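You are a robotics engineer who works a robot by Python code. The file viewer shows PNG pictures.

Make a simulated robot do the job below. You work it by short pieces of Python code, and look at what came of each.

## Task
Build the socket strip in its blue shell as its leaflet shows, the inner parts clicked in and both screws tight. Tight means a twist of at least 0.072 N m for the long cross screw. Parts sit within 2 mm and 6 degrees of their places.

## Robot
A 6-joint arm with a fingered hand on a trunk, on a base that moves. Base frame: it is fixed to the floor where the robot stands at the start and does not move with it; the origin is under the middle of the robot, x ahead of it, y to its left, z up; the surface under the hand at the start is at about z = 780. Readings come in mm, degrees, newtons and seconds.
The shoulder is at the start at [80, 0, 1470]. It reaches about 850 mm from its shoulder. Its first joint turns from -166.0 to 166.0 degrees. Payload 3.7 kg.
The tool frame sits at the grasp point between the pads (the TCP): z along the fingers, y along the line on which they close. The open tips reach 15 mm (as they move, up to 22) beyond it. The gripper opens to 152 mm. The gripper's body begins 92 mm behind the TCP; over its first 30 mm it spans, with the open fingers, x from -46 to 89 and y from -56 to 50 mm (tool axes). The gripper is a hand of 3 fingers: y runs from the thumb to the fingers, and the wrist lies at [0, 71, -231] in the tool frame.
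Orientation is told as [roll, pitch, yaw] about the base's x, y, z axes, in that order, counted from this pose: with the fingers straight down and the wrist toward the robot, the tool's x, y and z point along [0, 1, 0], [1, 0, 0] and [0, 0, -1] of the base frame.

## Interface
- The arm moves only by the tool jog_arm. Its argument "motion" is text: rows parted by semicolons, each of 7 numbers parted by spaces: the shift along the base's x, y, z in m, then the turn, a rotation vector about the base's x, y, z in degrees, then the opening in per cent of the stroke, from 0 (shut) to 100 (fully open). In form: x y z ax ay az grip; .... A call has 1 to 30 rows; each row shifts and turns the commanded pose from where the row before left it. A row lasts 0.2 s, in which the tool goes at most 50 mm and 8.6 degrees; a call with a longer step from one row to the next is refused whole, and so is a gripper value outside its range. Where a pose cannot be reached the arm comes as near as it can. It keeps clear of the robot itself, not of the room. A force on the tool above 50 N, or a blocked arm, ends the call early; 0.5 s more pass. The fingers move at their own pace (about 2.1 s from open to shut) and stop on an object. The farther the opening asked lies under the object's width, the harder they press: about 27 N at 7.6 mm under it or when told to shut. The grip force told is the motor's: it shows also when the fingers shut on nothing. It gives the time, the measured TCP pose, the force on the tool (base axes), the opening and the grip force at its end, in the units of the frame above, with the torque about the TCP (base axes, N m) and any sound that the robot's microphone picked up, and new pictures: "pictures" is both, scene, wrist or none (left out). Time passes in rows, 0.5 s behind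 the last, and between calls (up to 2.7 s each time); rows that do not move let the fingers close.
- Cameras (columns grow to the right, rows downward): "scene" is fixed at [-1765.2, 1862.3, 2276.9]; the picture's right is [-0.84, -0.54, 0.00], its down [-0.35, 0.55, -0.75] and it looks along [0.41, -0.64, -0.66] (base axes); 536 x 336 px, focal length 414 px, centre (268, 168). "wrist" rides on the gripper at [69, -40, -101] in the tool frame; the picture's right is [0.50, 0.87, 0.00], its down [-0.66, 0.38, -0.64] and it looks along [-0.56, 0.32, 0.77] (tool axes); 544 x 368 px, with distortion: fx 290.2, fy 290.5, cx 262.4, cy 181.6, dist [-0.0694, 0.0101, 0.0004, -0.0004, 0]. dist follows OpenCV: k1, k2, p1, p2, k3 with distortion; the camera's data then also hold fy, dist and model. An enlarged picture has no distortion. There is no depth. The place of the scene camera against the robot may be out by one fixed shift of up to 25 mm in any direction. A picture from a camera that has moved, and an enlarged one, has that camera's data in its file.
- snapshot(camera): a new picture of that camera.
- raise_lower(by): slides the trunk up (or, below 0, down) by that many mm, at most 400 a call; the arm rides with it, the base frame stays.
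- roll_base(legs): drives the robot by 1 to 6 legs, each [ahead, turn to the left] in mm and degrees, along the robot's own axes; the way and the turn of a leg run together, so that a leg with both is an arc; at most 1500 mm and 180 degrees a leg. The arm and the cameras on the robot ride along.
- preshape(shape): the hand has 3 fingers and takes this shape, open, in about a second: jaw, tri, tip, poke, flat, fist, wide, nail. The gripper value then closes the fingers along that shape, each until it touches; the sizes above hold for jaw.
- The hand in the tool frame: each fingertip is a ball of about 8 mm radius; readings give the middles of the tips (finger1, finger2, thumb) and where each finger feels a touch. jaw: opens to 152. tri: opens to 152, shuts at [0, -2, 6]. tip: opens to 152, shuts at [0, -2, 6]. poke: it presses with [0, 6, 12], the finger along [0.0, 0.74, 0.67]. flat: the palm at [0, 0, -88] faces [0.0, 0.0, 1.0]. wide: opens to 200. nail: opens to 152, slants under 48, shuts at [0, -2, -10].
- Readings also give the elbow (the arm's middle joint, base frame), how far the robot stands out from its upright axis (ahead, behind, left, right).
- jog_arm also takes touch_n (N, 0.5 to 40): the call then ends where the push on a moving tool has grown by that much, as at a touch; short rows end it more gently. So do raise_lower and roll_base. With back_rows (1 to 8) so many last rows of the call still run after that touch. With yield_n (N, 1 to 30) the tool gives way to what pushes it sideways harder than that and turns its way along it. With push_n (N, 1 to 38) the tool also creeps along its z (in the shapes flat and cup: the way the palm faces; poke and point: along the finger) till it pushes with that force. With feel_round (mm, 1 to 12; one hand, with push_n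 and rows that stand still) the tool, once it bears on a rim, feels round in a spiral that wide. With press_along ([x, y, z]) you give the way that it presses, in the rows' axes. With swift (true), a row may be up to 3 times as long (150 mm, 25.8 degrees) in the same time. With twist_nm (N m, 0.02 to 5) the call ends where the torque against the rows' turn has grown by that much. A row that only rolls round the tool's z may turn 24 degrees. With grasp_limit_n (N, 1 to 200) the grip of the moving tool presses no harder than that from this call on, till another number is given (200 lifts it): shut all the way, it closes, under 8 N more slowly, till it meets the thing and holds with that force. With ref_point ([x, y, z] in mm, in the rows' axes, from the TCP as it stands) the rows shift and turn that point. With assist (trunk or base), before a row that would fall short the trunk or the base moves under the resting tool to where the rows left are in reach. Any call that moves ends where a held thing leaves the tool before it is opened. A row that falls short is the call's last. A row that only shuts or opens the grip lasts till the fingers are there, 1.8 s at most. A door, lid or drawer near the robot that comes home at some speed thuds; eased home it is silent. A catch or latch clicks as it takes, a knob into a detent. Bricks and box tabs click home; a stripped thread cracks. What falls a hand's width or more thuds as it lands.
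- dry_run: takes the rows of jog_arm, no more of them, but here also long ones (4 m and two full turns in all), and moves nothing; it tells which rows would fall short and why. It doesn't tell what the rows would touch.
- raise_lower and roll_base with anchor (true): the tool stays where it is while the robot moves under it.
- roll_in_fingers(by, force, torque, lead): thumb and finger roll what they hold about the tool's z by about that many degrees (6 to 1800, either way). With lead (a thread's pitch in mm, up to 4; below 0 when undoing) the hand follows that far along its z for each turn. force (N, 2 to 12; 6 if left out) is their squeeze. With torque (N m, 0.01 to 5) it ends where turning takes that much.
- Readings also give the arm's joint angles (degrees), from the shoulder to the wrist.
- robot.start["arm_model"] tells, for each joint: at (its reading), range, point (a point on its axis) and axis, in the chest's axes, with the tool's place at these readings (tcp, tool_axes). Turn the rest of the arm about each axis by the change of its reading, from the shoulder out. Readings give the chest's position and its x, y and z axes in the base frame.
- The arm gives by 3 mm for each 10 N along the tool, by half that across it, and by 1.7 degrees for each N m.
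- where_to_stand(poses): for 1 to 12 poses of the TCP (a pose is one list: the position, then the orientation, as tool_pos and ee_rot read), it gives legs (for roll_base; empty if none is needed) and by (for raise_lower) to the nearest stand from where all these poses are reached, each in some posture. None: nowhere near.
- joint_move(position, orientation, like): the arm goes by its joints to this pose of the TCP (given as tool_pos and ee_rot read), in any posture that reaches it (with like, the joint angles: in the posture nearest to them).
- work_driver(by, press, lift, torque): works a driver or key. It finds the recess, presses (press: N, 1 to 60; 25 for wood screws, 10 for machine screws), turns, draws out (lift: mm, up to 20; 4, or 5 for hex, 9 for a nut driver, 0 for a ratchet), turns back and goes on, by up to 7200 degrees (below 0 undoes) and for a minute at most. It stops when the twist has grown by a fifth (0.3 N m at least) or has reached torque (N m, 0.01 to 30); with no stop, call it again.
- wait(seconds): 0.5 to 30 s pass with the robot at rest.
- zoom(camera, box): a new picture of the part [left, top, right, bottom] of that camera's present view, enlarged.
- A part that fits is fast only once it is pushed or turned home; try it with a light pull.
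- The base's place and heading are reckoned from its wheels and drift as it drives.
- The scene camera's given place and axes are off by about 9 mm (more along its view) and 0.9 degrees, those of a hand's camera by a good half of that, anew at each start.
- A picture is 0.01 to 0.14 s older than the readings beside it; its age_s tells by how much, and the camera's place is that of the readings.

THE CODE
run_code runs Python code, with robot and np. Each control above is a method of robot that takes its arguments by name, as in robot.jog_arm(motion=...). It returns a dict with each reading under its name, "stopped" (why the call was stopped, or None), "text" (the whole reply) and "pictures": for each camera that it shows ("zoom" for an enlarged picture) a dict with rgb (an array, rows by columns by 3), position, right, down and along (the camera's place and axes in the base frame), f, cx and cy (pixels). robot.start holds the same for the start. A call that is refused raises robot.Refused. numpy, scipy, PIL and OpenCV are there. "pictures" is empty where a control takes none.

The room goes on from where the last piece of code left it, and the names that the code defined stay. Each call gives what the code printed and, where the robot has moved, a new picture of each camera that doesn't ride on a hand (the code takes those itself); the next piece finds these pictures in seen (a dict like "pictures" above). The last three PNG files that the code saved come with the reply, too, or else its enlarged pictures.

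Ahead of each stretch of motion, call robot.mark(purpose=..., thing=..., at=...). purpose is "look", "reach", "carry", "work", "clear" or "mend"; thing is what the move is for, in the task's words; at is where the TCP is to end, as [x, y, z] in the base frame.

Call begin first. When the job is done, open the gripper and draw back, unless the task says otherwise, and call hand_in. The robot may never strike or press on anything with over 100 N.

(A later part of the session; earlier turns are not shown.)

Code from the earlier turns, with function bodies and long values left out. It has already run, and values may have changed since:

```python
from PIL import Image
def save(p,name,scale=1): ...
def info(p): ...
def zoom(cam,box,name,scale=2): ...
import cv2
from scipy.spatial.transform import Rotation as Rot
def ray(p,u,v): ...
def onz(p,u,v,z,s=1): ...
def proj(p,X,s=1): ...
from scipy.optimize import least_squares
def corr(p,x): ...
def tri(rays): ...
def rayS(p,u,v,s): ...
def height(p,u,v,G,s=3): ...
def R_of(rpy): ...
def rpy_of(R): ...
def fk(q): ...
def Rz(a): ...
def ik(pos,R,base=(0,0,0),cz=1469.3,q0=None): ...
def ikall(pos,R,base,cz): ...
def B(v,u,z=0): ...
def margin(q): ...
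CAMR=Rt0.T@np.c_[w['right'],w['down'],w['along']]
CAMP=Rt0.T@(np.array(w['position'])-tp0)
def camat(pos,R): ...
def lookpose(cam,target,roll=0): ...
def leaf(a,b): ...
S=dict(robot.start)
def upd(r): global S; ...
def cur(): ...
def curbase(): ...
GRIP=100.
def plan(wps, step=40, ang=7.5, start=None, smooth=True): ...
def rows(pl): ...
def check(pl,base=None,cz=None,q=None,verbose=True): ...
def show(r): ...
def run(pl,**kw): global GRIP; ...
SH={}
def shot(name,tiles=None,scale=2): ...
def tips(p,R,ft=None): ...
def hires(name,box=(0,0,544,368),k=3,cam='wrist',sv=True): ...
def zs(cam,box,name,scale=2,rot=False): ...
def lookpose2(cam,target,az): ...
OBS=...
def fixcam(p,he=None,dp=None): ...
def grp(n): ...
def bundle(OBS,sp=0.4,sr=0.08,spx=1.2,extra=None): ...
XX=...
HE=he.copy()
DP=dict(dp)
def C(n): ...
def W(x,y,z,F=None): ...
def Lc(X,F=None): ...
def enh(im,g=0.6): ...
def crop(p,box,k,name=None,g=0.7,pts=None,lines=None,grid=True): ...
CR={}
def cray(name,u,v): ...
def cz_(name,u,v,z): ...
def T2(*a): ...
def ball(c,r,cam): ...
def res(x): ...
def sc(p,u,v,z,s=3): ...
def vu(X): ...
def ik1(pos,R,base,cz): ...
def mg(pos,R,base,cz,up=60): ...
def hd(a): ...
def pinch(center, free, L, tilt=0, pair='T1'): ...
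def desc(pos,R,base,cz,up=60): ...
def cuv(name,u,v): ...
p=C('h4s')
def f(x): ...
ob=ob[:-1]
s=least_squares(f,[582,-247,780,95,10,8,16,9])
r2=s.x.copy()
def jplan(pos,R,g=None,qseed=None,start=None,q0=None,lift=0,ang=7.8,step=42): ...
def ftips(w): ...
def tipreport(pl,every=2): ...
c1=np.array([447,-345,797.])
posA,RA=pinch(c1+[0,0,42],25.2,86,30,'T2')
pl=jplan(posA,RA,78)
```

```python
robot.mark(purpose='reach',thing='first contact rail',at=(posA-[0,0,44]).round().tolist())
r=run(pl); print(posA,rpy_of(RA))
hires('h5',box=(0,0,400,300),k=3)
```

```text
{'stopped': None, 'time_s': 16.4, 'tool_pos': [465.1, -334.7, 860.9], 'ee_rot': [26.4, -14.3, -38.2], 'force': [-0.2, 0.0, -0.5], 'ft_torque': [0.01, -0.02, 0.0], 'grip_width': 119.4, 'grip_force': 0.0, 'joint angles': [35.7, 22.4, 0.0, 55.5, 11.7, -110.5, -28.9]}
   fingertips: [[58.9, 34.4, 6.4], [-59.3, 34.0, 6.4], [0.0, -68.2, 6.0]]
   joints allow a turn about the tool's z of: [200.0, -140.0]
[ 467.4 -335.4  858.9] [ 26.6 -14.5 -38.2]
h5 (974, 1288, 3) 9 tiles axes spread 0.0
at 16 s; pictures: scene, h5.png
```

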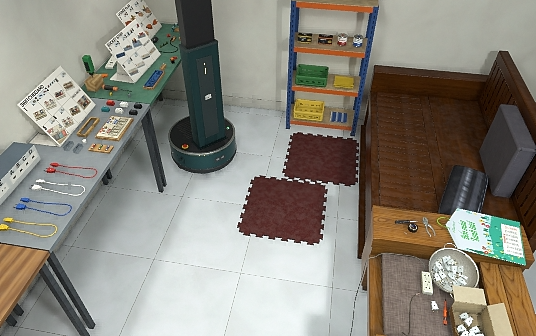

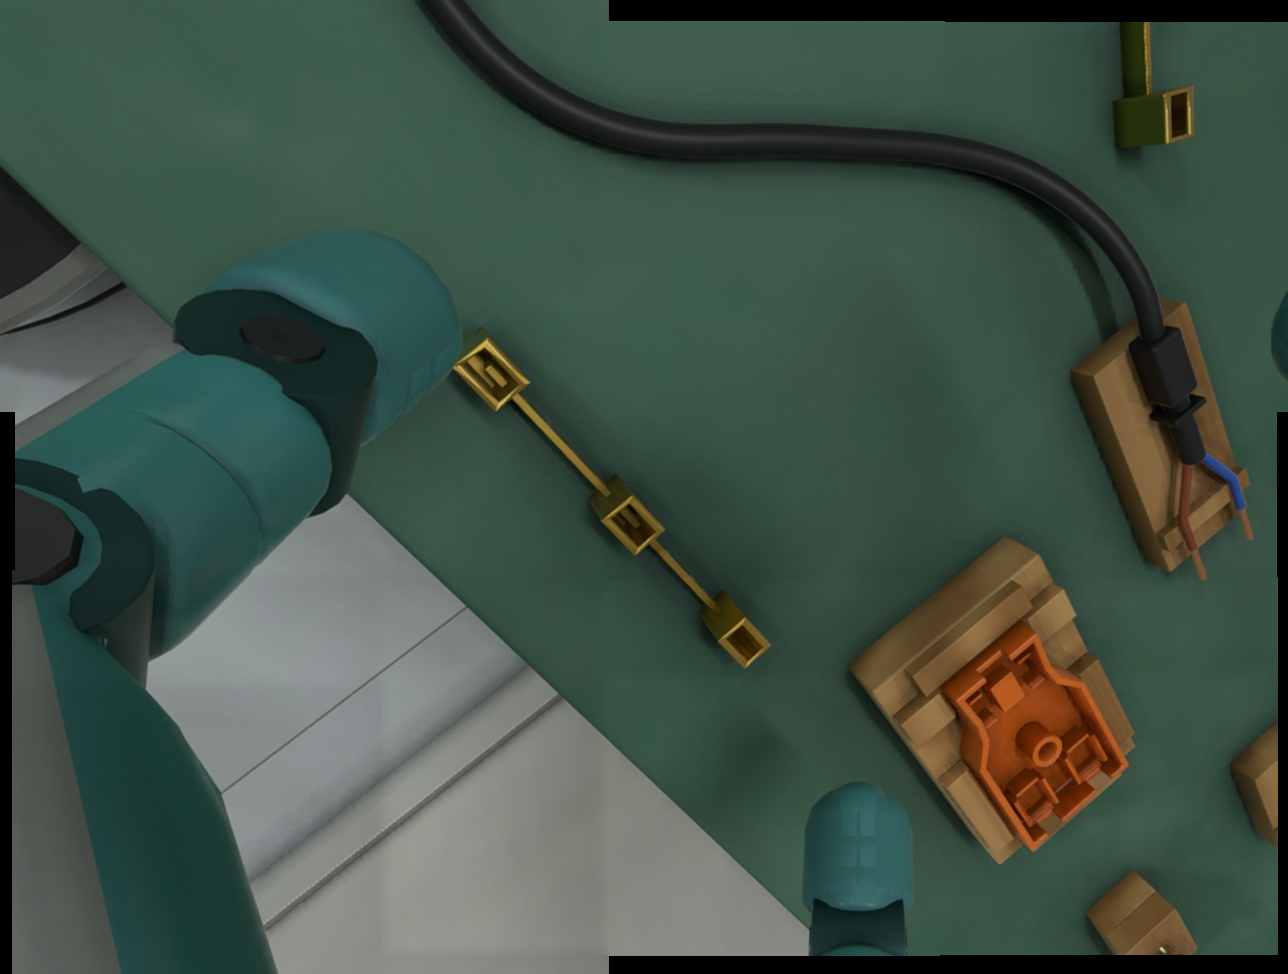

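```python
hires('h5s',box=(130,95,240,212),k=6,sv=False)
p=C('h5s');print(p['rgb'].shape)
crop(p,(0,0,700,730),2,'a',g=0.6)
hires('h5a',box=(320,0,400,60),k=6,sv=False)
crop(C('h5a'),(150,0,560,330),3,'b',g=0.6);
```

```text
h5s (716, 676, 3) 4 tiles axes spread 0.0
(716, 676, 3)
h5a (403, 596, 3) 1 tiles axes spread 0.0
at 16 s; pictures: a.png, b.png
```

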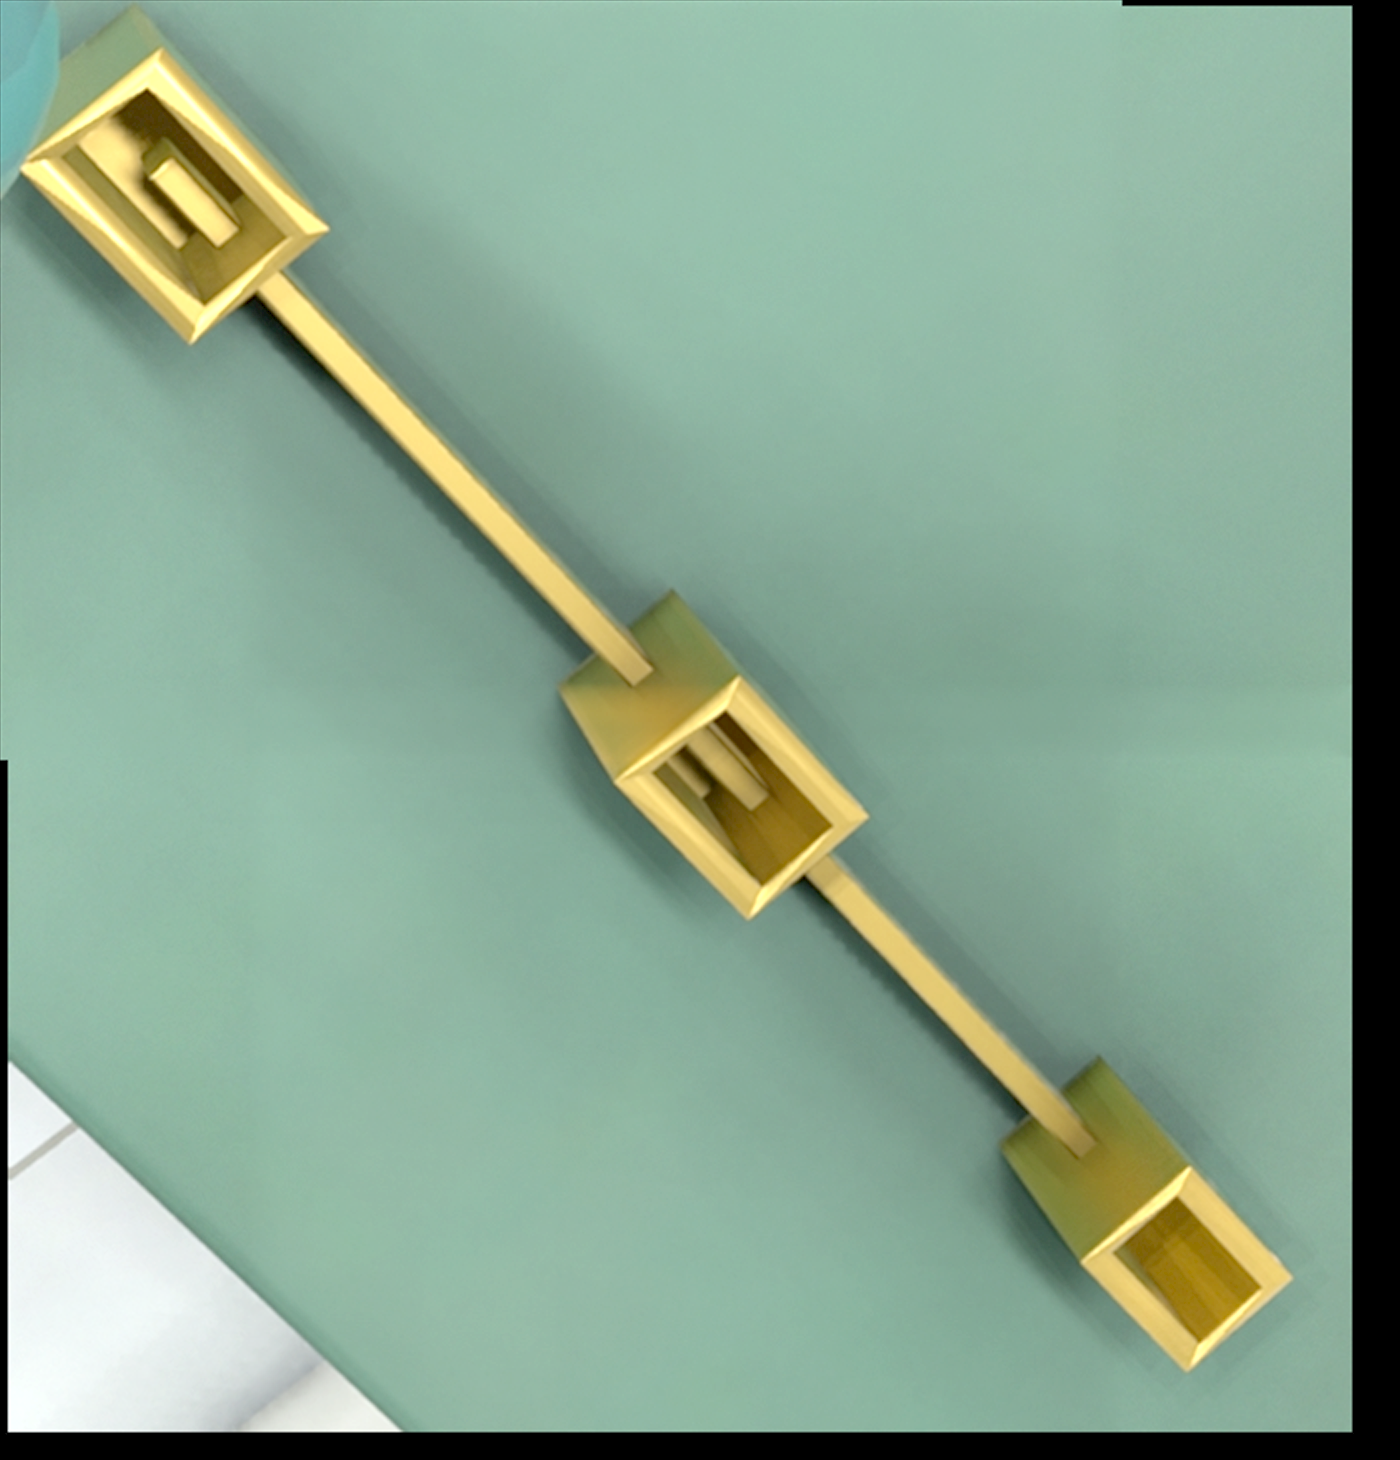

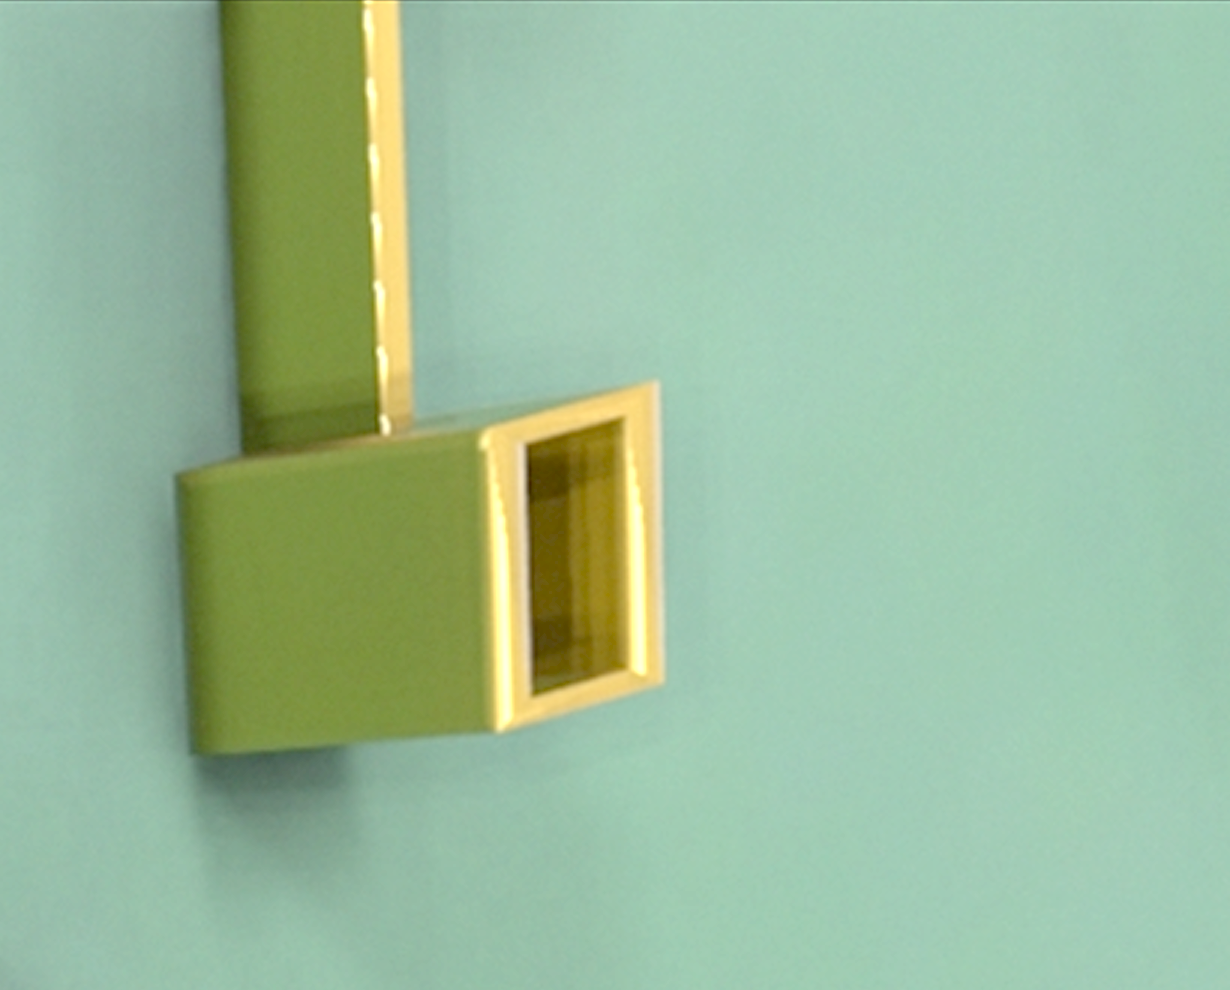

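```python
def RP(i,a,b,c): return (38*i+5*a,4*b,16.7*c)
def pose_R(x): return Rot.from_euler('xyz',[x[4] if len(x)>4 else 0,x[5] if len(x)>5 else 0,x[3]],degrees=True).as_matrix()
def fitpose(p,obs,x0,prior=None,verbose=True):
    M=np.array([o[0] for o in obs],float);U=np.array([o[1] for o in obs],float)
    def f(x):
        r=(proj(p,M@pose_R(x).T+x[:3])-U).ravel()
        return r if prior is None else np.r_[r,prior(x)]
    s=least_squares(f,x0,loss='soft_l1',f_scale=1.5)
    if verbose: print('pose',np.round(s.x,2).tolist(),'rms',round(float(np.sqrt(np.mean(s.fun**2))),2),'max',round(float(np.abs(s.fun).max()),1))
    return s.x
o_r2_h4=None
crop(C('h4s'),(0,0,560,400),3,None); CR['t']=(C('h4s'),0,0,3)
o_r2_h4=[(RP(*k),cuv('t',*uv)) for k,uv in ob]
o_r1_h5=[(RP(*k),cuv('a',*uv)) for k,uv in [((1,1,-1,1),(161,47)),((1,-1,-1,1),(330,229)),((1,-1,1,1),(191,345)),((1,1,1,1),(19,168)),((1,1,-1,0),(135,5)),
 ((0,1,-1,1),(738,675)),((0,-1,-1,1),(870,817)),((0,-1,1,1),(749,921)),((0,1,1,1),(613,781)),((0,1,-1,0),(673,589)),((0,1,1,0),(556,689)),
 ((-1,1,-1,1),(1189,1165)),((-1,-1,-1,1),(1294,1277)),((-1,-1,1,1),(1187,1372)),((-1,1,1,1),(1081,1262)),((-1,1,-1,0),(1100,1055)),((-1,1,1,0),(998,1145))]]
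o_r2_h5=[(RP(*k),cuv('b',*uv)) for k,uv in [((-1,1,1,1),(481,431)),((-1,1,-1,1),(658,380)),((-1,1,1,0),(174,476)),((-1,-1,1,1),(497,735)),((-1,-1,-1,1),(664,681)),((-1,-1,1,0),(194,756))]]
x1=fitpose(C('h5s'),o_r1_h5,[447,-345,783,115]);fitpose(C('h5s'),o_r1_h5,[447,-345,783,115,0,0])
x2=fitpose(C('h4s'),o_r2_h4,r2[:4]);fitpose(C('h5a'),o_r2_h5,r2[:4],prior=lambda x:[(x[3]-x2[3])/.05]);
```

```text
pose [442.79, -343.31, 782.27, 116.19] rms 0.56 max 1.2
pose [442.74, -343.18, 782.56, 116.18, 0.01, -0.29] rms 0.47 max 0.9
pose [579.6, -248.53, 784.11, 94.81] rms 0.4 max 1.0
pose [577.11, -248.61, 783.4, 94.81] rms 0.67 max 1.3
at 16 s; pictures: none, as the robot has not moved
```

```python
RIG={'r1':dict(x=x1[:4],obs={'h5s':o_r1_h5}),'r2':dict(x=x2[:4],obs={'h4s':o_r2_h4,'h5a':o_r2_h5})}
# shell points (shell frame, z above 796)
o_sh_h2=[((-92,0,12.8),(357,438)),((92,0,12.8),(1150,1095)),((-107,32.9,3),(467,119)),((-107,-32.9,3),(86,507))]
o_sh_h3=[((-92,0,12.8),(541,502)),((92,0,12.8),(971,1844)),((-107,32.9,3),(819,233)),((-107,-32.9,3),(194,449)),((107,32.9,3),(1211,1813)),((107,-32.9,3),(764,1909))]
def bundle2(sp=0.4,sr=0.08,spx=1.0,extra=None,verbose=True):
    names=list(OBS);rn=list(RIG)
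    views=sorted({grp(v) for o in OBS.values() for v in o}|{grp(v) for o in RIG.values() for v in o['obs']})
    nv,nr=len(views),len(rn)
    def un(x): return x[:6],x[6],dict(zip(views,x[7:7+6*nv].reshape(-1,6))),dict(zip(rn,x[7+6*nv:7+6*nv+4*nr].reshape(-1,4))),dict(zip(names,x[7+6*nv+4*nr:].reshape(-1,3)))
    def f(x):
        he,sc_,dp,rg,X=un(x);r=[];Cc={}
        def cam(v):
            if v not in Cc:Cc[v]=fixcam(SH[v],he,dp[grp(v)])
            return Cc[v]
        for n in names:
            for v,uv in OBS[n].items(): r+=list((proj(cam(v),X[n])[0]-uv)/1.2)
        for n in rn:
            for v,o in RIG[n]['obs'].items():
                M=np.array([a[0] for a in o])*(1+sc_);U=np.array([a[1] for a in o])
                r+=list(((proj(cam(v),M@pose_R(rg[n]).T+rg[n][:3])-U)/spx).ravel())
        r+=list(he[:3]/0.5)+list(he[3:]/4)+[sc_/0.005]
        for d in dp.values(): r+=list(d[:3]/sr)+list(d[3:]/sp)
        r+=[(X['scr1'][2]-X['scr2'][2])/.2,(X['boss1'][2]-X['boss2'][2])/.1,(X['n1'][2]-X['n2'][2])/.1,(X['bkA'][2]-X['bkC'][2])/.1,(np.linalg.norm(X['boss1']-X['boss2'])-184*(1+sc_))/.1]
        if extra: r+=list(extra(X,rg))
        return np.array(r)
    x0=np.r_[HE,0,np.concatenate([DP.get(v,np.zeros(6)) for v in views]),np.concatenate([RIG[n]['x'] for n in rn]),np.concatenate([XX[n] for n in names])]
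    s=least_squares(f,x0,loss='soft_l1',f_scale=2,x_scale='jac');he,sc_,dp,rg,X=un(s.x);cov=np.linalg.pinv(s.jac.T@s.jac)
    print('he',np.round(he,2).tolist(),'sd',np.round(np.sqrt(np.diag(cov)[:6]),2).tolist(),'scale',round(sc_,4),'cost',round(s.cost,1))
    if verbose:
        for v in dp:print(v,np.round(dp[v],2).tolist())
    for n in rg:print(n,np.round(rg[n],2).tolist())
    print('boss',X['boss1'],X['boss2'],'scr',X['scr1'])
    return he,dp,rg,X
he,dp,rg,X_=bundle2(extra=lambda X,rg:[(rg['r1'][2]-rg['r2'][2])/.2])
```

```text
he [0.4, 0.13, -0.17, -2.52, -0.14, 2.07] sd [0.12, 0.12, 0.24, 0.51, 0.4, 1.48] scale -0.0005 cost 17.6
h0 [0.01, 0.0, -0.01, -0.03, -0.19, -0.13]
h1 [-0.04, 0.0, 0.03, -0.12, -0.17, -0.23]
h2 [0.04, -0.0, -0.04, 0.7, 0.12, 0.35]
h3 [0.01, -0.01, 0.02, -0.43, 0.25, 0.02]
h4 [-0.04, 0.05, -0.01, -0.15, -0.18, -0.35]
h5 [-0.04, -0.0, -0.0, 0.15, 0.18, 0.35]
r1 [444.48, -342.91, 781.18, 116.52]
r2 [579.04, -247.55, 781.27, 95.26]
boss [297.6  88.3 807. ] [227.1 258.1 807. ] scr [320.4  32.9 817.4]
at 16 s; pictures: none, as the robot has not moved
```

```python
HE=he.copy();DP=dict(dp);XX.update(X_)
for n in rg: RIG[n]['x']=rg[n]
r=robot.snapshot(camera='wrist');print(r.keys());print(r['text'])
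p=r['pictures']['wrist'];print(p['position'],p['right'],type(p['position']))
def tcp_from(p):
    M=np.c_[p['right'],p['down'],p['along']];R=Rot.from_matrix(M@CAMR.T).as_matrix();return np.array(p['position'])-R@CAMP,R
for n in('h0','h1','h2','h3','h4','h5'):
    a,b=tcp_from(SH[n]);print(n,np.round(a-SH[n]['tp'],2).tolist(),np.round(rpy_of(b)-SH[n]['rpy'],2).tolist())
```

```text
dict_keys(['stopped', 'text', 'taken', 'pictures'])
taken
[ 423.3 -280.   968.4] [ 0.9 -0.1  0.4] <class 'numpy.ndarray'>
h0 [-0.0, 0.0, 0.0] [0.0, -0.0, -0.0]
h1 [0.97, 0.12, 2.66] [0.07, 0.1, -0.09]
h2 [0.34, -1.6, 0.77] [0.05, 0.17, -0.01]
h3 [-0.91, -0.58, 0.11] [0.14, 0.02, 0.11]
h4 [-0.24, 0.53, 1.76] [-0.18, 0.08, -0.1]
h5 [0.96, -1.28, -0.09] [0.01, 0.24, -0.07]
at 16 s; pictures: none, as the robot has not moved
```

```python
def fresh():
    p=robot.snapshot(camera='wrist')['pictures']['wrist'];a,b=tcp_from(p);S['tool_pos']=a;S['ee_rot']=rpy_of(b);return a,b
def err(pos,R):
    a,b=fresh();e=a-pos;er=np.degrees(Rot.from_matrix(b@R.T).as_rotvec());print('err vuz',np.round(vu(e),2).tolist(),'rot vuz',np.round(vu(er),2).tolist());return e,er
for n in('h1','h2','h2s','h3','h3s','h3a','h3b','h4','h4s','h5','h5s','h5a'):
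    a,b=tcp_from(SH[n]);SH[n]['tp']=a;SH[n]['rpy']=rpy_of(b)
x1=RIG['r1']['x'];c1=np.array([x1[0],x1[1],x1[2]+13.2])
for uv in((850,665),(1005,538),(1000,862)):
    X=onz(C('h5'),*uv,781.2)-c1;print('nest',round(X@hd(x1[3]),1),round(X@hd(x1[3]-90),1))
posG,RG_=pinch(c1,x1[3]-90,86,30,'T2');print(posG,rpy_of(RG_))
fresh()
pl=plan([(posG+[0,0,22],RG_,73.5,25),(posG,RG_,73.5,11)]);check(pl,verbose=False)
r=run(pl);err(posG,RG_)
hires('h6',box=(60,40,330,300),k=3)
```

```text
nest -74.9 15.3
nest -78.2 69.8
nest -176.5 10.6
[ 464.6 -332.9  814.3] [ 26.6 -14.5 -36.9]
rows 3 worst 0.0 margin 4.1 q end [ 36.  29.  33.  10. -95. -34.]
{'stopped': None, 'time_s': 17.5, 'tool_pos': [465.2, -332.1, 813.1], 'ee_rot': [26.6, -14.8, -37.0], 'force': [-0.1, -0.1, -0.1], 'ft_torque': [-0.02, -0.01, 0.0], 'grip_width': 107.7, 'grip_force': 0.0, 'joint angles': [35.5, 28.5, 0.0, 32.9, 10.6, -94.2, -33.6]}
   fingertips: [[55.6, 32.4, 5.6], [-54.9, 32.4, 5.8], [0.6, -63.5, 5.8]]
   joints allow a turn about the tool's z of: [10.0, -140.0]
err vuz [-0.29, 2.59, -0.08] rot vuz [-0.08, -0.16, 0.01]
h6 (818, 845, 3) 6 tiles axes spread 0.0
at 17 s; pictures: scene, h6.png
```

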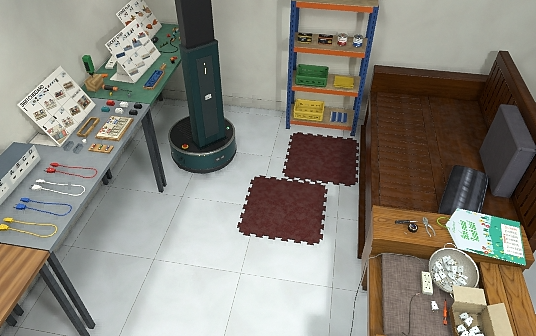

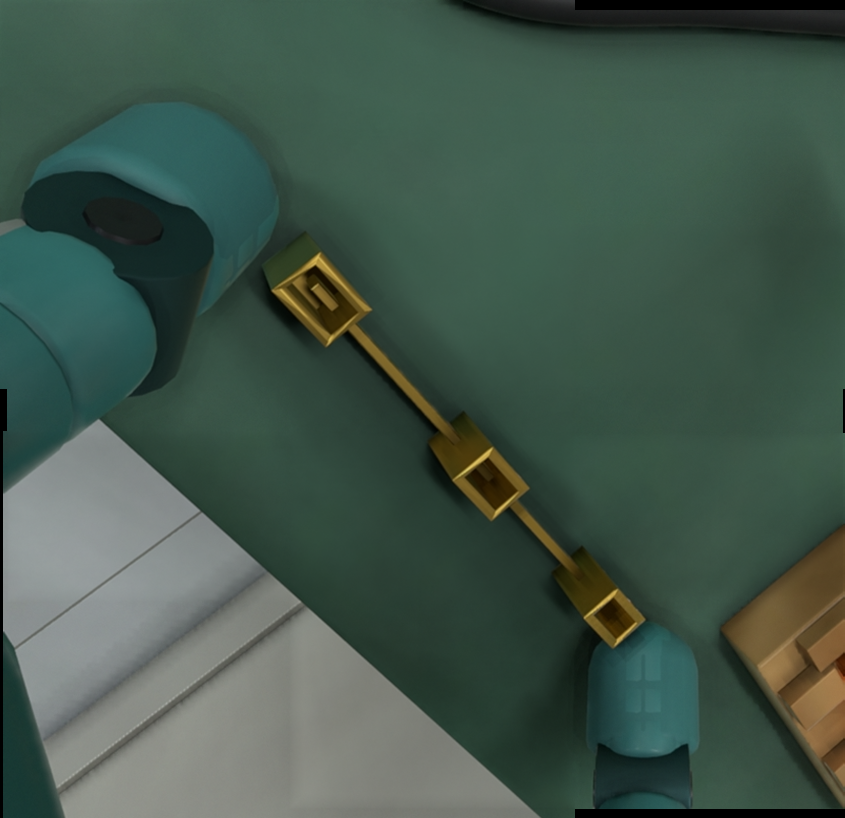

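```python
def wire_box(c,s):
    c=np.array(c,float);s=np.array(s,float)/2;V=lambda a,b,d:c+s*[a,b,d]
    return [np.array([V(1,1,d),V(1,-1,d),V(-1,-1,d),V(-1,1,d),V(1,1,d)]) for d in(1,-1)]+[np.array([V(a,b,-1),V(a,b,1)]) for a in(1,-1) for b in(1,-1)]
RAILW=sum([wire_box((38*i,0,8.35),(10,8,16.7)) for i in(-1,0,1)],[])
def place(Wf,x): return [L@pose_R(x).T+x[:3] for L in Wf]
def grab(name,box,k=6):
    p=hires(name,box=box,k=k,sv=False);p['tp'],Rt=tcp_from(p);p['rpy']=rpy_of(Rt);return C(name)
p=grab('h6s',(130,105,285,255))
crop(p,(0,0,p['rgb'].shape[1],p['rgb'].shape[0]),1.6,'a',g=0.6,lines=[(L,(255,0,0)) for L in place(RAILW,x1)]);
```

```text
h6s (918, 946, 3) 6 tiles axes spread 0.0
at 17 s; pictures: a.png
```

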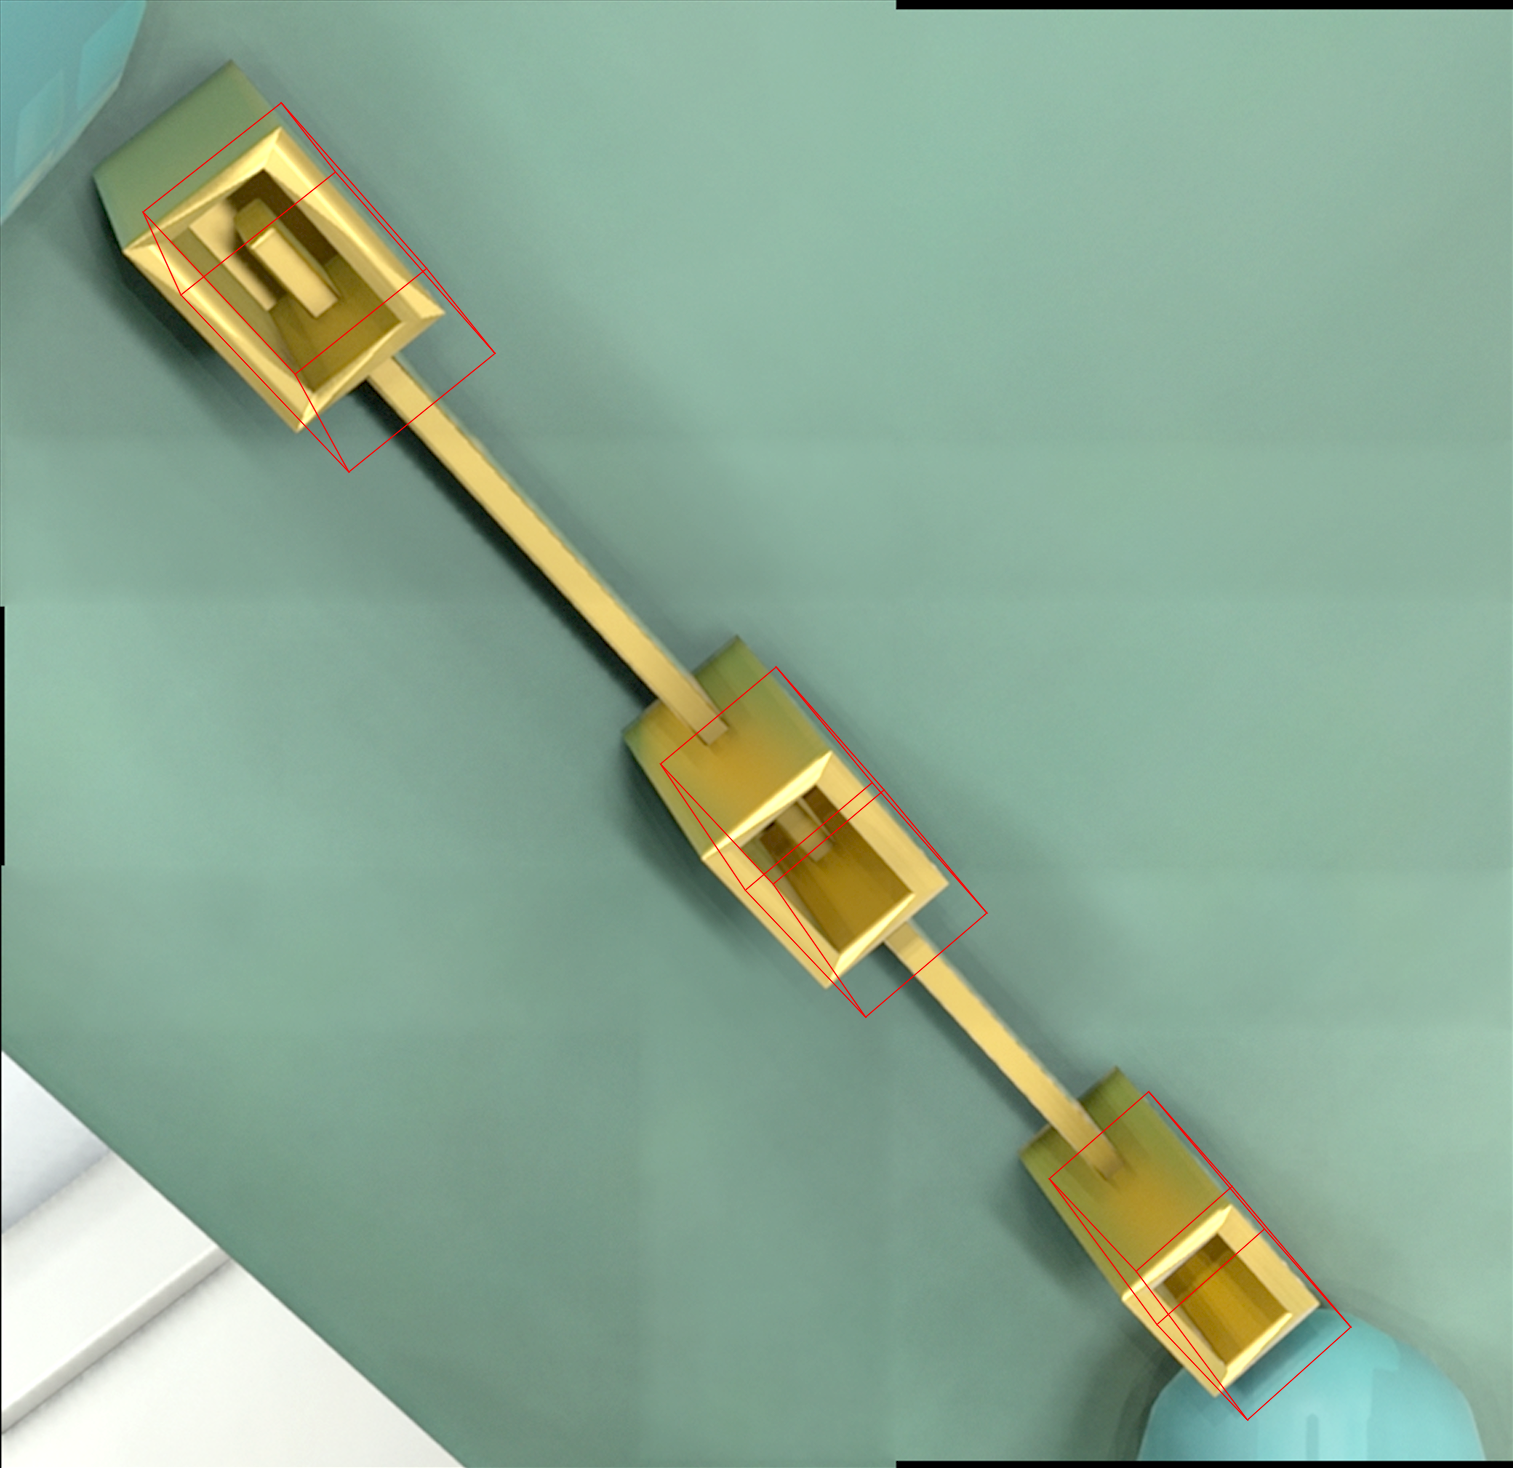

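```python
from scipy.ndimage import map_coordinates,gaussian_filter
def box_edges(c,s,which='all'):
    E=[]
    for L in wire_box(c,s):
        for a,b in zip(L[:-1],L[1:]):
            top=min(a[2],b[2])>c[2];bot=max(a[2],b[2])<c[2]
            if which=='all' or (which=='top' and top) or (which=='nobot' and not bot): E.append((a,b))
    return E
def circ_edges(c,r,n=24):
    t=np.linspace(0,2*np.pi,n+1);Q=np.array(c)+np.c_[r*np.cos(t),r*np.sin(t),0*t];return list(zip(Q[:-1],Q[1:]))
def mk(edges,occ,ds=0.7):
    Pm=[];Tm=[]
    for a,b in edges:
        a=np.array(a,float);b=np.array(b,float);L=np.linalg.norm(b-a);n=max(1,int(L/ds))
        for t in (np.arange(n)+.5)/n: Pm.append(a+(b-a)*t);Tm.append((b-a)/L)
    return dict(P=np.array(Pm),T=np.array(Tm),occ=[(np.array(c,float),np.array(s,float)) for c,s in occ],E=edges)
def hits(o,Q,occ):
    D=Q-o;h=np.zeros(len(Q),bool)
    for c,s in occ:
        with np.errstate(divide='ignore',invalid='ignore'):
            t1=(c-s/2+.08-o)/D;t2=(c+s/2-.08-o)/D
        tn=np.minimum(t1,t2).max(1);tf=np.maximum(t1,t2).min(1);h|=(tn<tf)&(tn<1)&(tf>0)
    return h
def fingermask(p):
    im=cv2.GaussianBlur(p['rgb'],(0,0),2);hsv=cv2.cvtColor(im,cv2.COLOR_RGB2HSV)
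    m=((hsv[...,0]>=83)&(hsv[...,0]<=97)&(hsv[...,1]>70)).astype(np.uint8)
    m=cv2.morphologyEx(m,cv2.MORPH_OPEN,np.ones((9,9),np.uint8));m|=(p['rgb'].max(2)==0).astype(np.uint8)
    return cv2.dilate(m,np.ones((13,13),np.uint8))>0
def prep(p):
    if 'G' not in p:
        im=np.sqrt(p['rgb'].astype(np.float32)+4)*16;p['G']=[gaussian_filter(im[...,c],1.1) for c in range(3)];p['mask']=fingermask(p)
def visible(p,M,x,others=()):
    R=pose_R(x);o=R.T@(p['position']-x[:3]);v=~hits(o,M['P'],M['occ']);Q=M['P']@R.T+x[:3]
    for M2,x2 in others:
        R2=pose_R(x2);v&=~hits(R2.T@(p['position']-x2[:3]),(Q-x2[:3])@R2,M2['occ'])
    uv=proj(p,Q);H,Wd=p['rgb'].shape[:2];v&=(uv[:,0]>6)&(uv[:,0]<Wd-7)&(uv[:,1]>6)&(uv[:,1]<H-7)&((Q-p['position'])@p['along']>10)
    ii=np.clip(uv.round().astype(int),0,[Wd-1,H-1]);v&=~p['mask'][ii[:,1],ii[:,0]];return v
def profiles(p,uv,nn,rad):
    s=np.arange(-rad-1,rad+1.01,.5);xy=uv[:,None,:]+nn[:,None,:]*s[None,:,None]
    pr=np.stack([map_coordinates(g,[xy[...,1],xy[...,0]],order=1,mode='nearest') for g in p['G']],-1)
    return s[2:-2],np.linalg.norm(pr[:,4:]-pr[:,:-4],axis=-1)/2
def normals(p,Q,T):
    uv=proj(p,Q);t=proj(p,Q+T*.1)-uv;l=np.linalg.norm(t,axis=1,keepdims=True);t=t/l;return uv,np.c_[-t[:,1],t[:,0]]
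def efit(p,M,x0,coarse=0,prior=None,others=(),rads=(7,5,3,2.5),verbose=True):
    prep(p);x=np.array(x0,float)
    if coarse:
        v=visible(p,M,x,others);R=pose_R(x);Q=M['P'][v]@R.T+x[:3];T=M['T'][v]@R.T;uv,nn=normals(p,Q,T)
        ppm=p['f']/np.mean((Q-p['position'])@p['along']);rad=int(coarse*ppm*1.6)+4
        s,g=profiles(p,uv,nn,rad);g=gaussian_filter(np.minimum(g,10),(0,3));best=(-1,0)
        J=np.stack([((proj(p,Q+e)-uv)*nn).sum(1) for e in(np.array([1.,0,0]),np.array([0,1.,0]))]+[((proj(p,Q+np.cross([0,0,np.radians(1)],Q-Q.mean(0)))-uv)*nn).sum(1)],1)
        rr=np.arange(-coarse,coarse+.01,.25)
        for a in np.arange(-2,2.1,.5):
          for dx in rr:
            off=J[:,0:1]*dx+J[:,1:2]*rr[None]+J[:,2:3]*a;sc_=g[np.arange(len(g))[:,None],np.clip(((off-s[0])*2).round().astype(int),0,len(s)-1)].sum(0)
            if sc_.max()>best[0]:best=(sc_.max(),(dx,rr[sc_.argmax()],a))
        dx,dy,a=best[1];x[:3]=Q.mean(0)+Rz(a)@(x[:3]-Q.mean(0))+[dx,dy,0];x[3]+=a
    for rad in rads:
        v=visible(p,M,x,others);R=pose_R(x);uv,nn=normals(p,M['P'][v]@R.T+x[:3],M['T'][v]@R.T)
        s,g=profiles(p,uv,nn,rad);k=(g*np.exp(-.5*(s/(rad*.9))**2)).argmax(1);gm=g[np.arange(len(g)),k];ok=(gm>1.2)&(k>0)&(k<len(s)-1)
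        tg=(uv+nn*s[k][:,None])[ok];n2=nn[ok];Pm=M['P'][v][ok];wt=np.sqrt(np.minimum(gm[ok],6)/6)
        def f(y):
            r=((proj(p,Pm@pose_R(y).T+y[:3])-tg)*n2).sum(1)*wt
            r=np.sign(r)*np.sqrt(2*(np.sqrt(1+r*r)-1))/3
            return r if prior is None else np.r_[r,prior(y)]
        so=least_squares(f,x,x_scale='jac');x=so.x
    r=((proj(p,Pm@pose_R(x).T+x[:3])-tg)*n2).sum(1)
    if verbose: print('fit',np.round(x,2).tolist(),'n',ok.sum(),'/',v.sum(),'rms',round(float(r.std()),2),'sd',np.round(np.sqrt(np.diag(np.linalg.pinv(so.jac.T@so.jac))),2).tolist())
    return x
def overlay(p,items,name='a',k=1.5,box=None,g=0.6):
    prep(p);H,Wd=p['rgb'].shape[:2];box=(0,0,Wd,H) if box is None else box;im=crop(p,box,k,None,g=g);CR[name]=CR[None]
    for i,(M,x) in enumerate(items):
        v=visible(p,M,x,[it for j,it in enumerate(items) if j!=i]);uv=(proj(p,M['P'][v]@pose_R(x).T+x[:3])-[int(box[0]),int(box[1])]+.5)*k-.5
        for a in uv: cv2.circle(im,tuple(int(round(t*16)) for t in a),20,[(255,0,0),(255,0,255),(255,255,0),(0,255,0)][i%4],-1,cv2.LINE_AA,4)
    Image.fromarray(im).save(name+'.png')
rb=[((38*i,0,8.35),(10,8,16.7)) for i in(-1,0,1)]
RAIL=mk(sum([box_edges(*b_) for b_ in rb],[]),rb+[((0,0,5),(76,1.6,9))],0.5)
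def intool(p,x):
    Rt=R_of(p['rpy']);return Rt.T@(x[:3]-p['tp']),Rt.T@pose_R(x)
p=C('h6s');x6=efit(p,RAIL,x1,coarse=4);overlay(p,[(RAIL,x6)],k=1.2)
c6=x6[:3]+[0,0,13.2];pg,Rg=pinch(c6,x6[3]-90,86,30,'T2');print('needed shift vuz',vu(pg-p['tp']),np.degrees(Rot.from_matrix(Rg@R_of(p['rpy']).T).as_rotvec()))
```

```text
fit [442.87, -340.81, 780.63, 116.53] n 602 / 602 rms 0.71 sd [0.02, 0.05, 0.12, 0.02]
needed shift vuz [-0.4 -0.  -0.5] [ 0.   0.2 -0. ]
at 17 s; pictures: a.png
```

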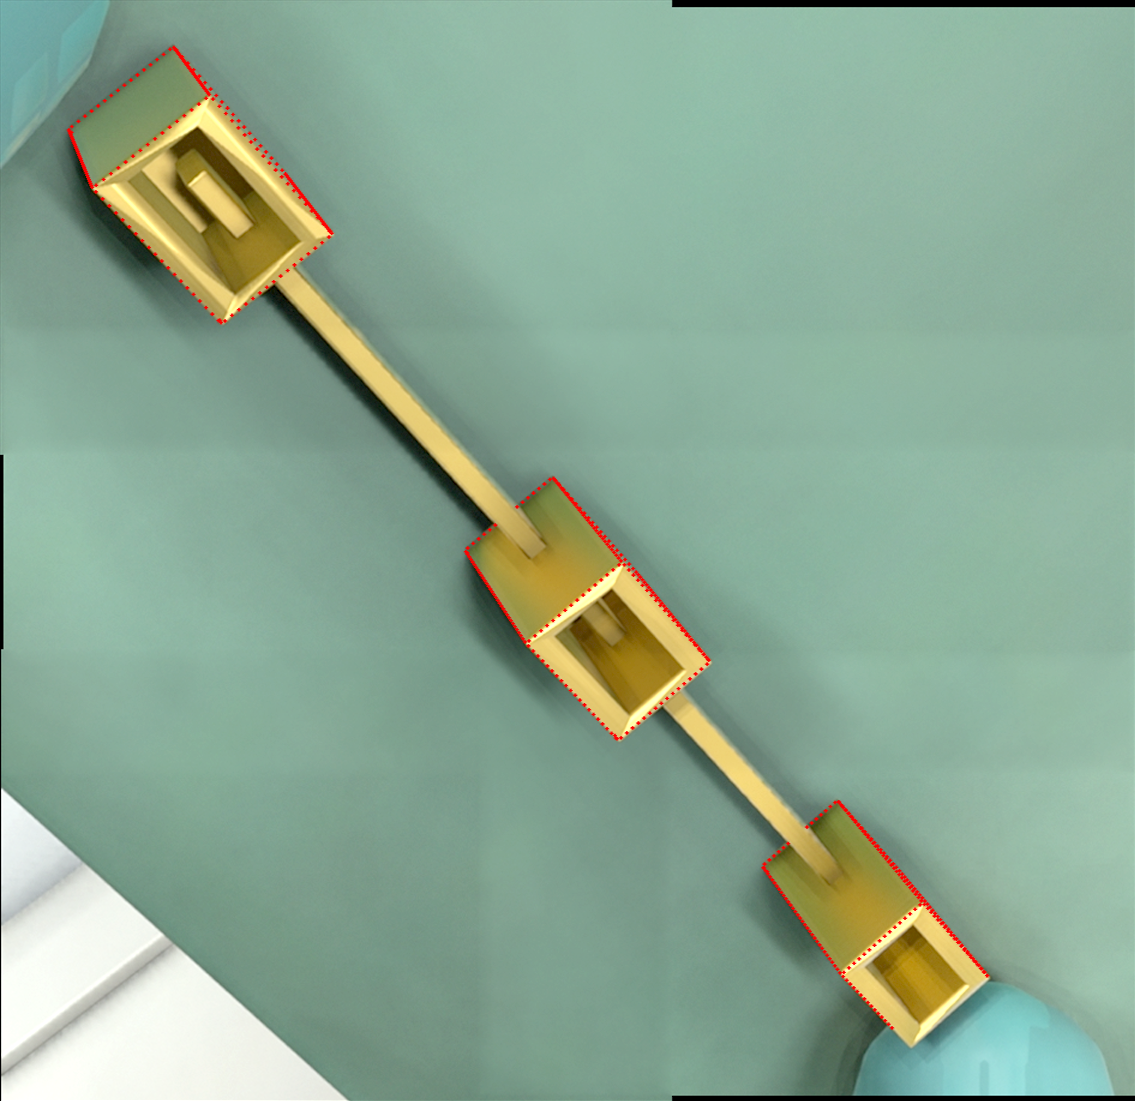

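```python
CMD=[posG.copy(),RG_.copy()]
def cur(): return CMD[0].copy(),CMD[1].copy()
def sync(n=1):
    a,b=np.array(S['tool_pos'],float),R_of(S['ee_rot']);a2,b2=fresh();CMD[0]=(a+a2)/2;CMD[1]=Rot.from_matrix([b,b2]).mean().as_matrix()
def run(pl,**kw):
    global GRIP
    rs=rows(pl)
    for i in range(0,len(rs),30):
        r=upd(robot.jog_arm(motion='; '.join(rs[i:i+30]),**kw))
        if r['stopped']: break
    GRIP=pl[-1][2]; show(r)
    CMD[0],CMD[1]=pl[-1][0].copy(),pl[-1][1].copy()
    print('  reading-cmd vuz',vu(np.array(r['tool_pos'])-CMD[0]))
    if r['stopped'] or kw.get('push_n'): sync()
    return r
def grip(wmm,n=0,**kw):
    p_,R_=cur();return run([(p_,R_,GRIP)]+[(p_,R_,wmm/1.52)]*(1+n),**kw)
robot.mark(purpose='reach',thing='first contact rail',at=posG.round().tolist())
r=grip(95,grasp_limit_n=10)
p=grab('h7s',(130,105,285,255));x7=efit(p,RAIL,np.r_[x6[:3]+p['tp']-SH['h6s']['tp'],x6[3],0,0],coarse=3);overlay(p,[(RAIL,x7)],k=1.2)
print(intool(C('h6s'),x6)[0],intool(p,x7)[0])
```

```text
{'stopped': None, 'time_s': 18.8, 'tool_pos': [465.4, -332.0, 813.3], 'ee_rot': [26.6, -14.7, -37.0], 'force': [0.5, 0.2, -0.1], 'ft_torque': [0.0, 0.03, 0.02], 'grip_width': 88.8, 'grip_force': 3.2, 'joint angles': [35.5, 28.5, 0.0, 33.0, 10.6, -94.2, -33.5]}
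   mean force: [-0.08, -0.18, -0.04]
   fingertips: [[36.0, 21.5, 5.1], [-47.6, 28.2, 5.5], [-0.3, -57.2, 6.1]]
   touch: [-, [-44.4, 22.9, 6.0], [-2.8, -51.8, 5.3]]
   joints allow a turn about the tool's z of: [10.0, -140.0]
  reading-cmd vuz [ 1.1  0.5 -1. ]
h7s (918, 946, 3) 6 tiles axes spread 0.0
fit [443.33, -339.53, 782.16, 117.63, 0.56, 0.48] n 447 / 448 rms 0.7 sd [0.07, 0.14, 0.25, 0.03, 0.14, 0.18]
[-31.7 -18.4  17.5] [-30.1 -18.5  16.8]
at 19 s; pictures: scene, a.png
```

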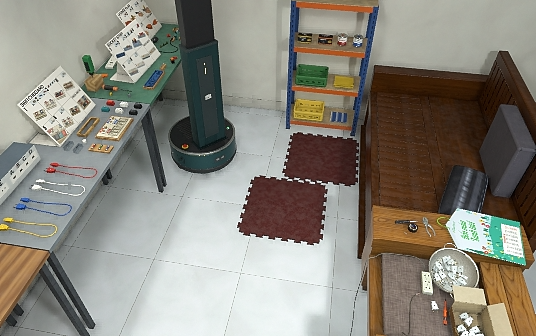

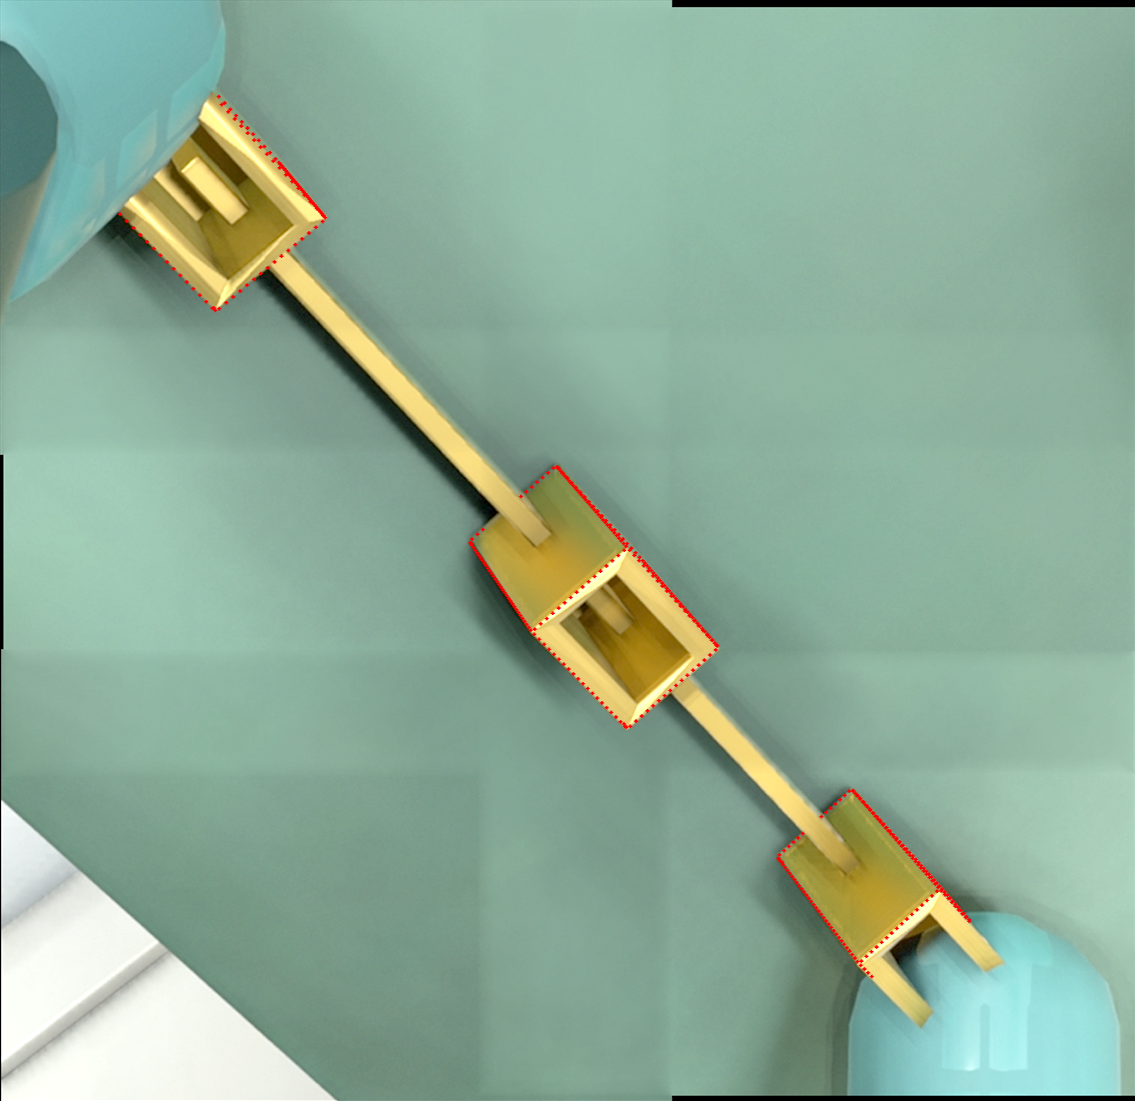

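```python
r=grip(90.5,grasp_limit_n=7)
robot.mark(purpose='carry',thing='first contact rail',at=(posG+[0,0,40]).round().tolist())
r=run(plan([(posG+[0,0,10],None,None,10),(posG+[0,0,38],None,None,28)]))
p=grab('h8s',(130,105,300,255));x8=efit(p,RAIL,np.r_[x7[:3]+p['tp']-SH['h7s']['tp'],x7[3:]],coarse=3);overlay(p,[(RAIL,x8)],k=1.2)
print(intool(C('h7s'),x7)[0],intool(p,x8)[0]);shot('b');
```

```text
{'stopped': None, 'time_s': 19.2, 'tool_pos': [465.5, -332.0, 813.3], 'ee_rot': [26.6, -14.7, -37.1], 'force': [0.2, 0.3, -0.5], 'ft_torque': [0.03, 0.03, -0.01], 'grip_width': 91.7, 'grip_force': 0.1, 'joint angles': [35.5, 28.5, 0.0, 33.0, 10.6, -94.2, -33.5]}
   mean force: [-0.06, 0.04, -0.11]
   fingertips: [[38.2, 22.4, 6.0], [-48.9, 28.3, 6.2], [-0.2, -58.5, 5.9]]
   touch: [-, [-46.2, 22.4, 6.5], [-2.8, -52.6, 6.0]]
   joints allow a turn about the tool's z of: [10.0, -140.0]
  reading-cmd vuz [ 1.1  0.5 -1. ]
{'stopped': None, 'time_s': 20.1, 'tool_pos': [461.7, -329.5, 852.6], 'ee_rot': [26.6, -14.7, -37.0], 'force': [0.0, 0.0, -0.4], 'ft_torque': [0.04, -0.02, 0.04], 'grip_width': 91.1, 'grip_force': 0.1, 'joint angles': [35.6, 21.8, 0.0, 54.2, 11.0, -108.6, -30.7]}
   fingertips: [[37.3, 21.2, 6.0], [-50.0, 28.8, 4.9], [-0.2, -58.5, 5.9]]
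   touch: [-, [-45.8, 22.0, 5.9], [-4.3, -53.1, 6.3]]
   joints allow a turn about the tool's z of: [200.0, -140.0]
  reading-cmd vuz [-1.4  4.2  0.3]
h8s (918, 1037, 3) 6 tiles axes spread 0.0
fit [441.74, -341.07, 818.53, 117.48, 0.91, 0.38] n 471 / 473 rms 0.52 sd [0.07, 0.14, 0.24, 0.03, 0.12, 0.18]
[-30.1 -18.5  16.8] [-31.3 -18.7  17.1]
at 20 s; pictures: scene, a.png, b.png
```

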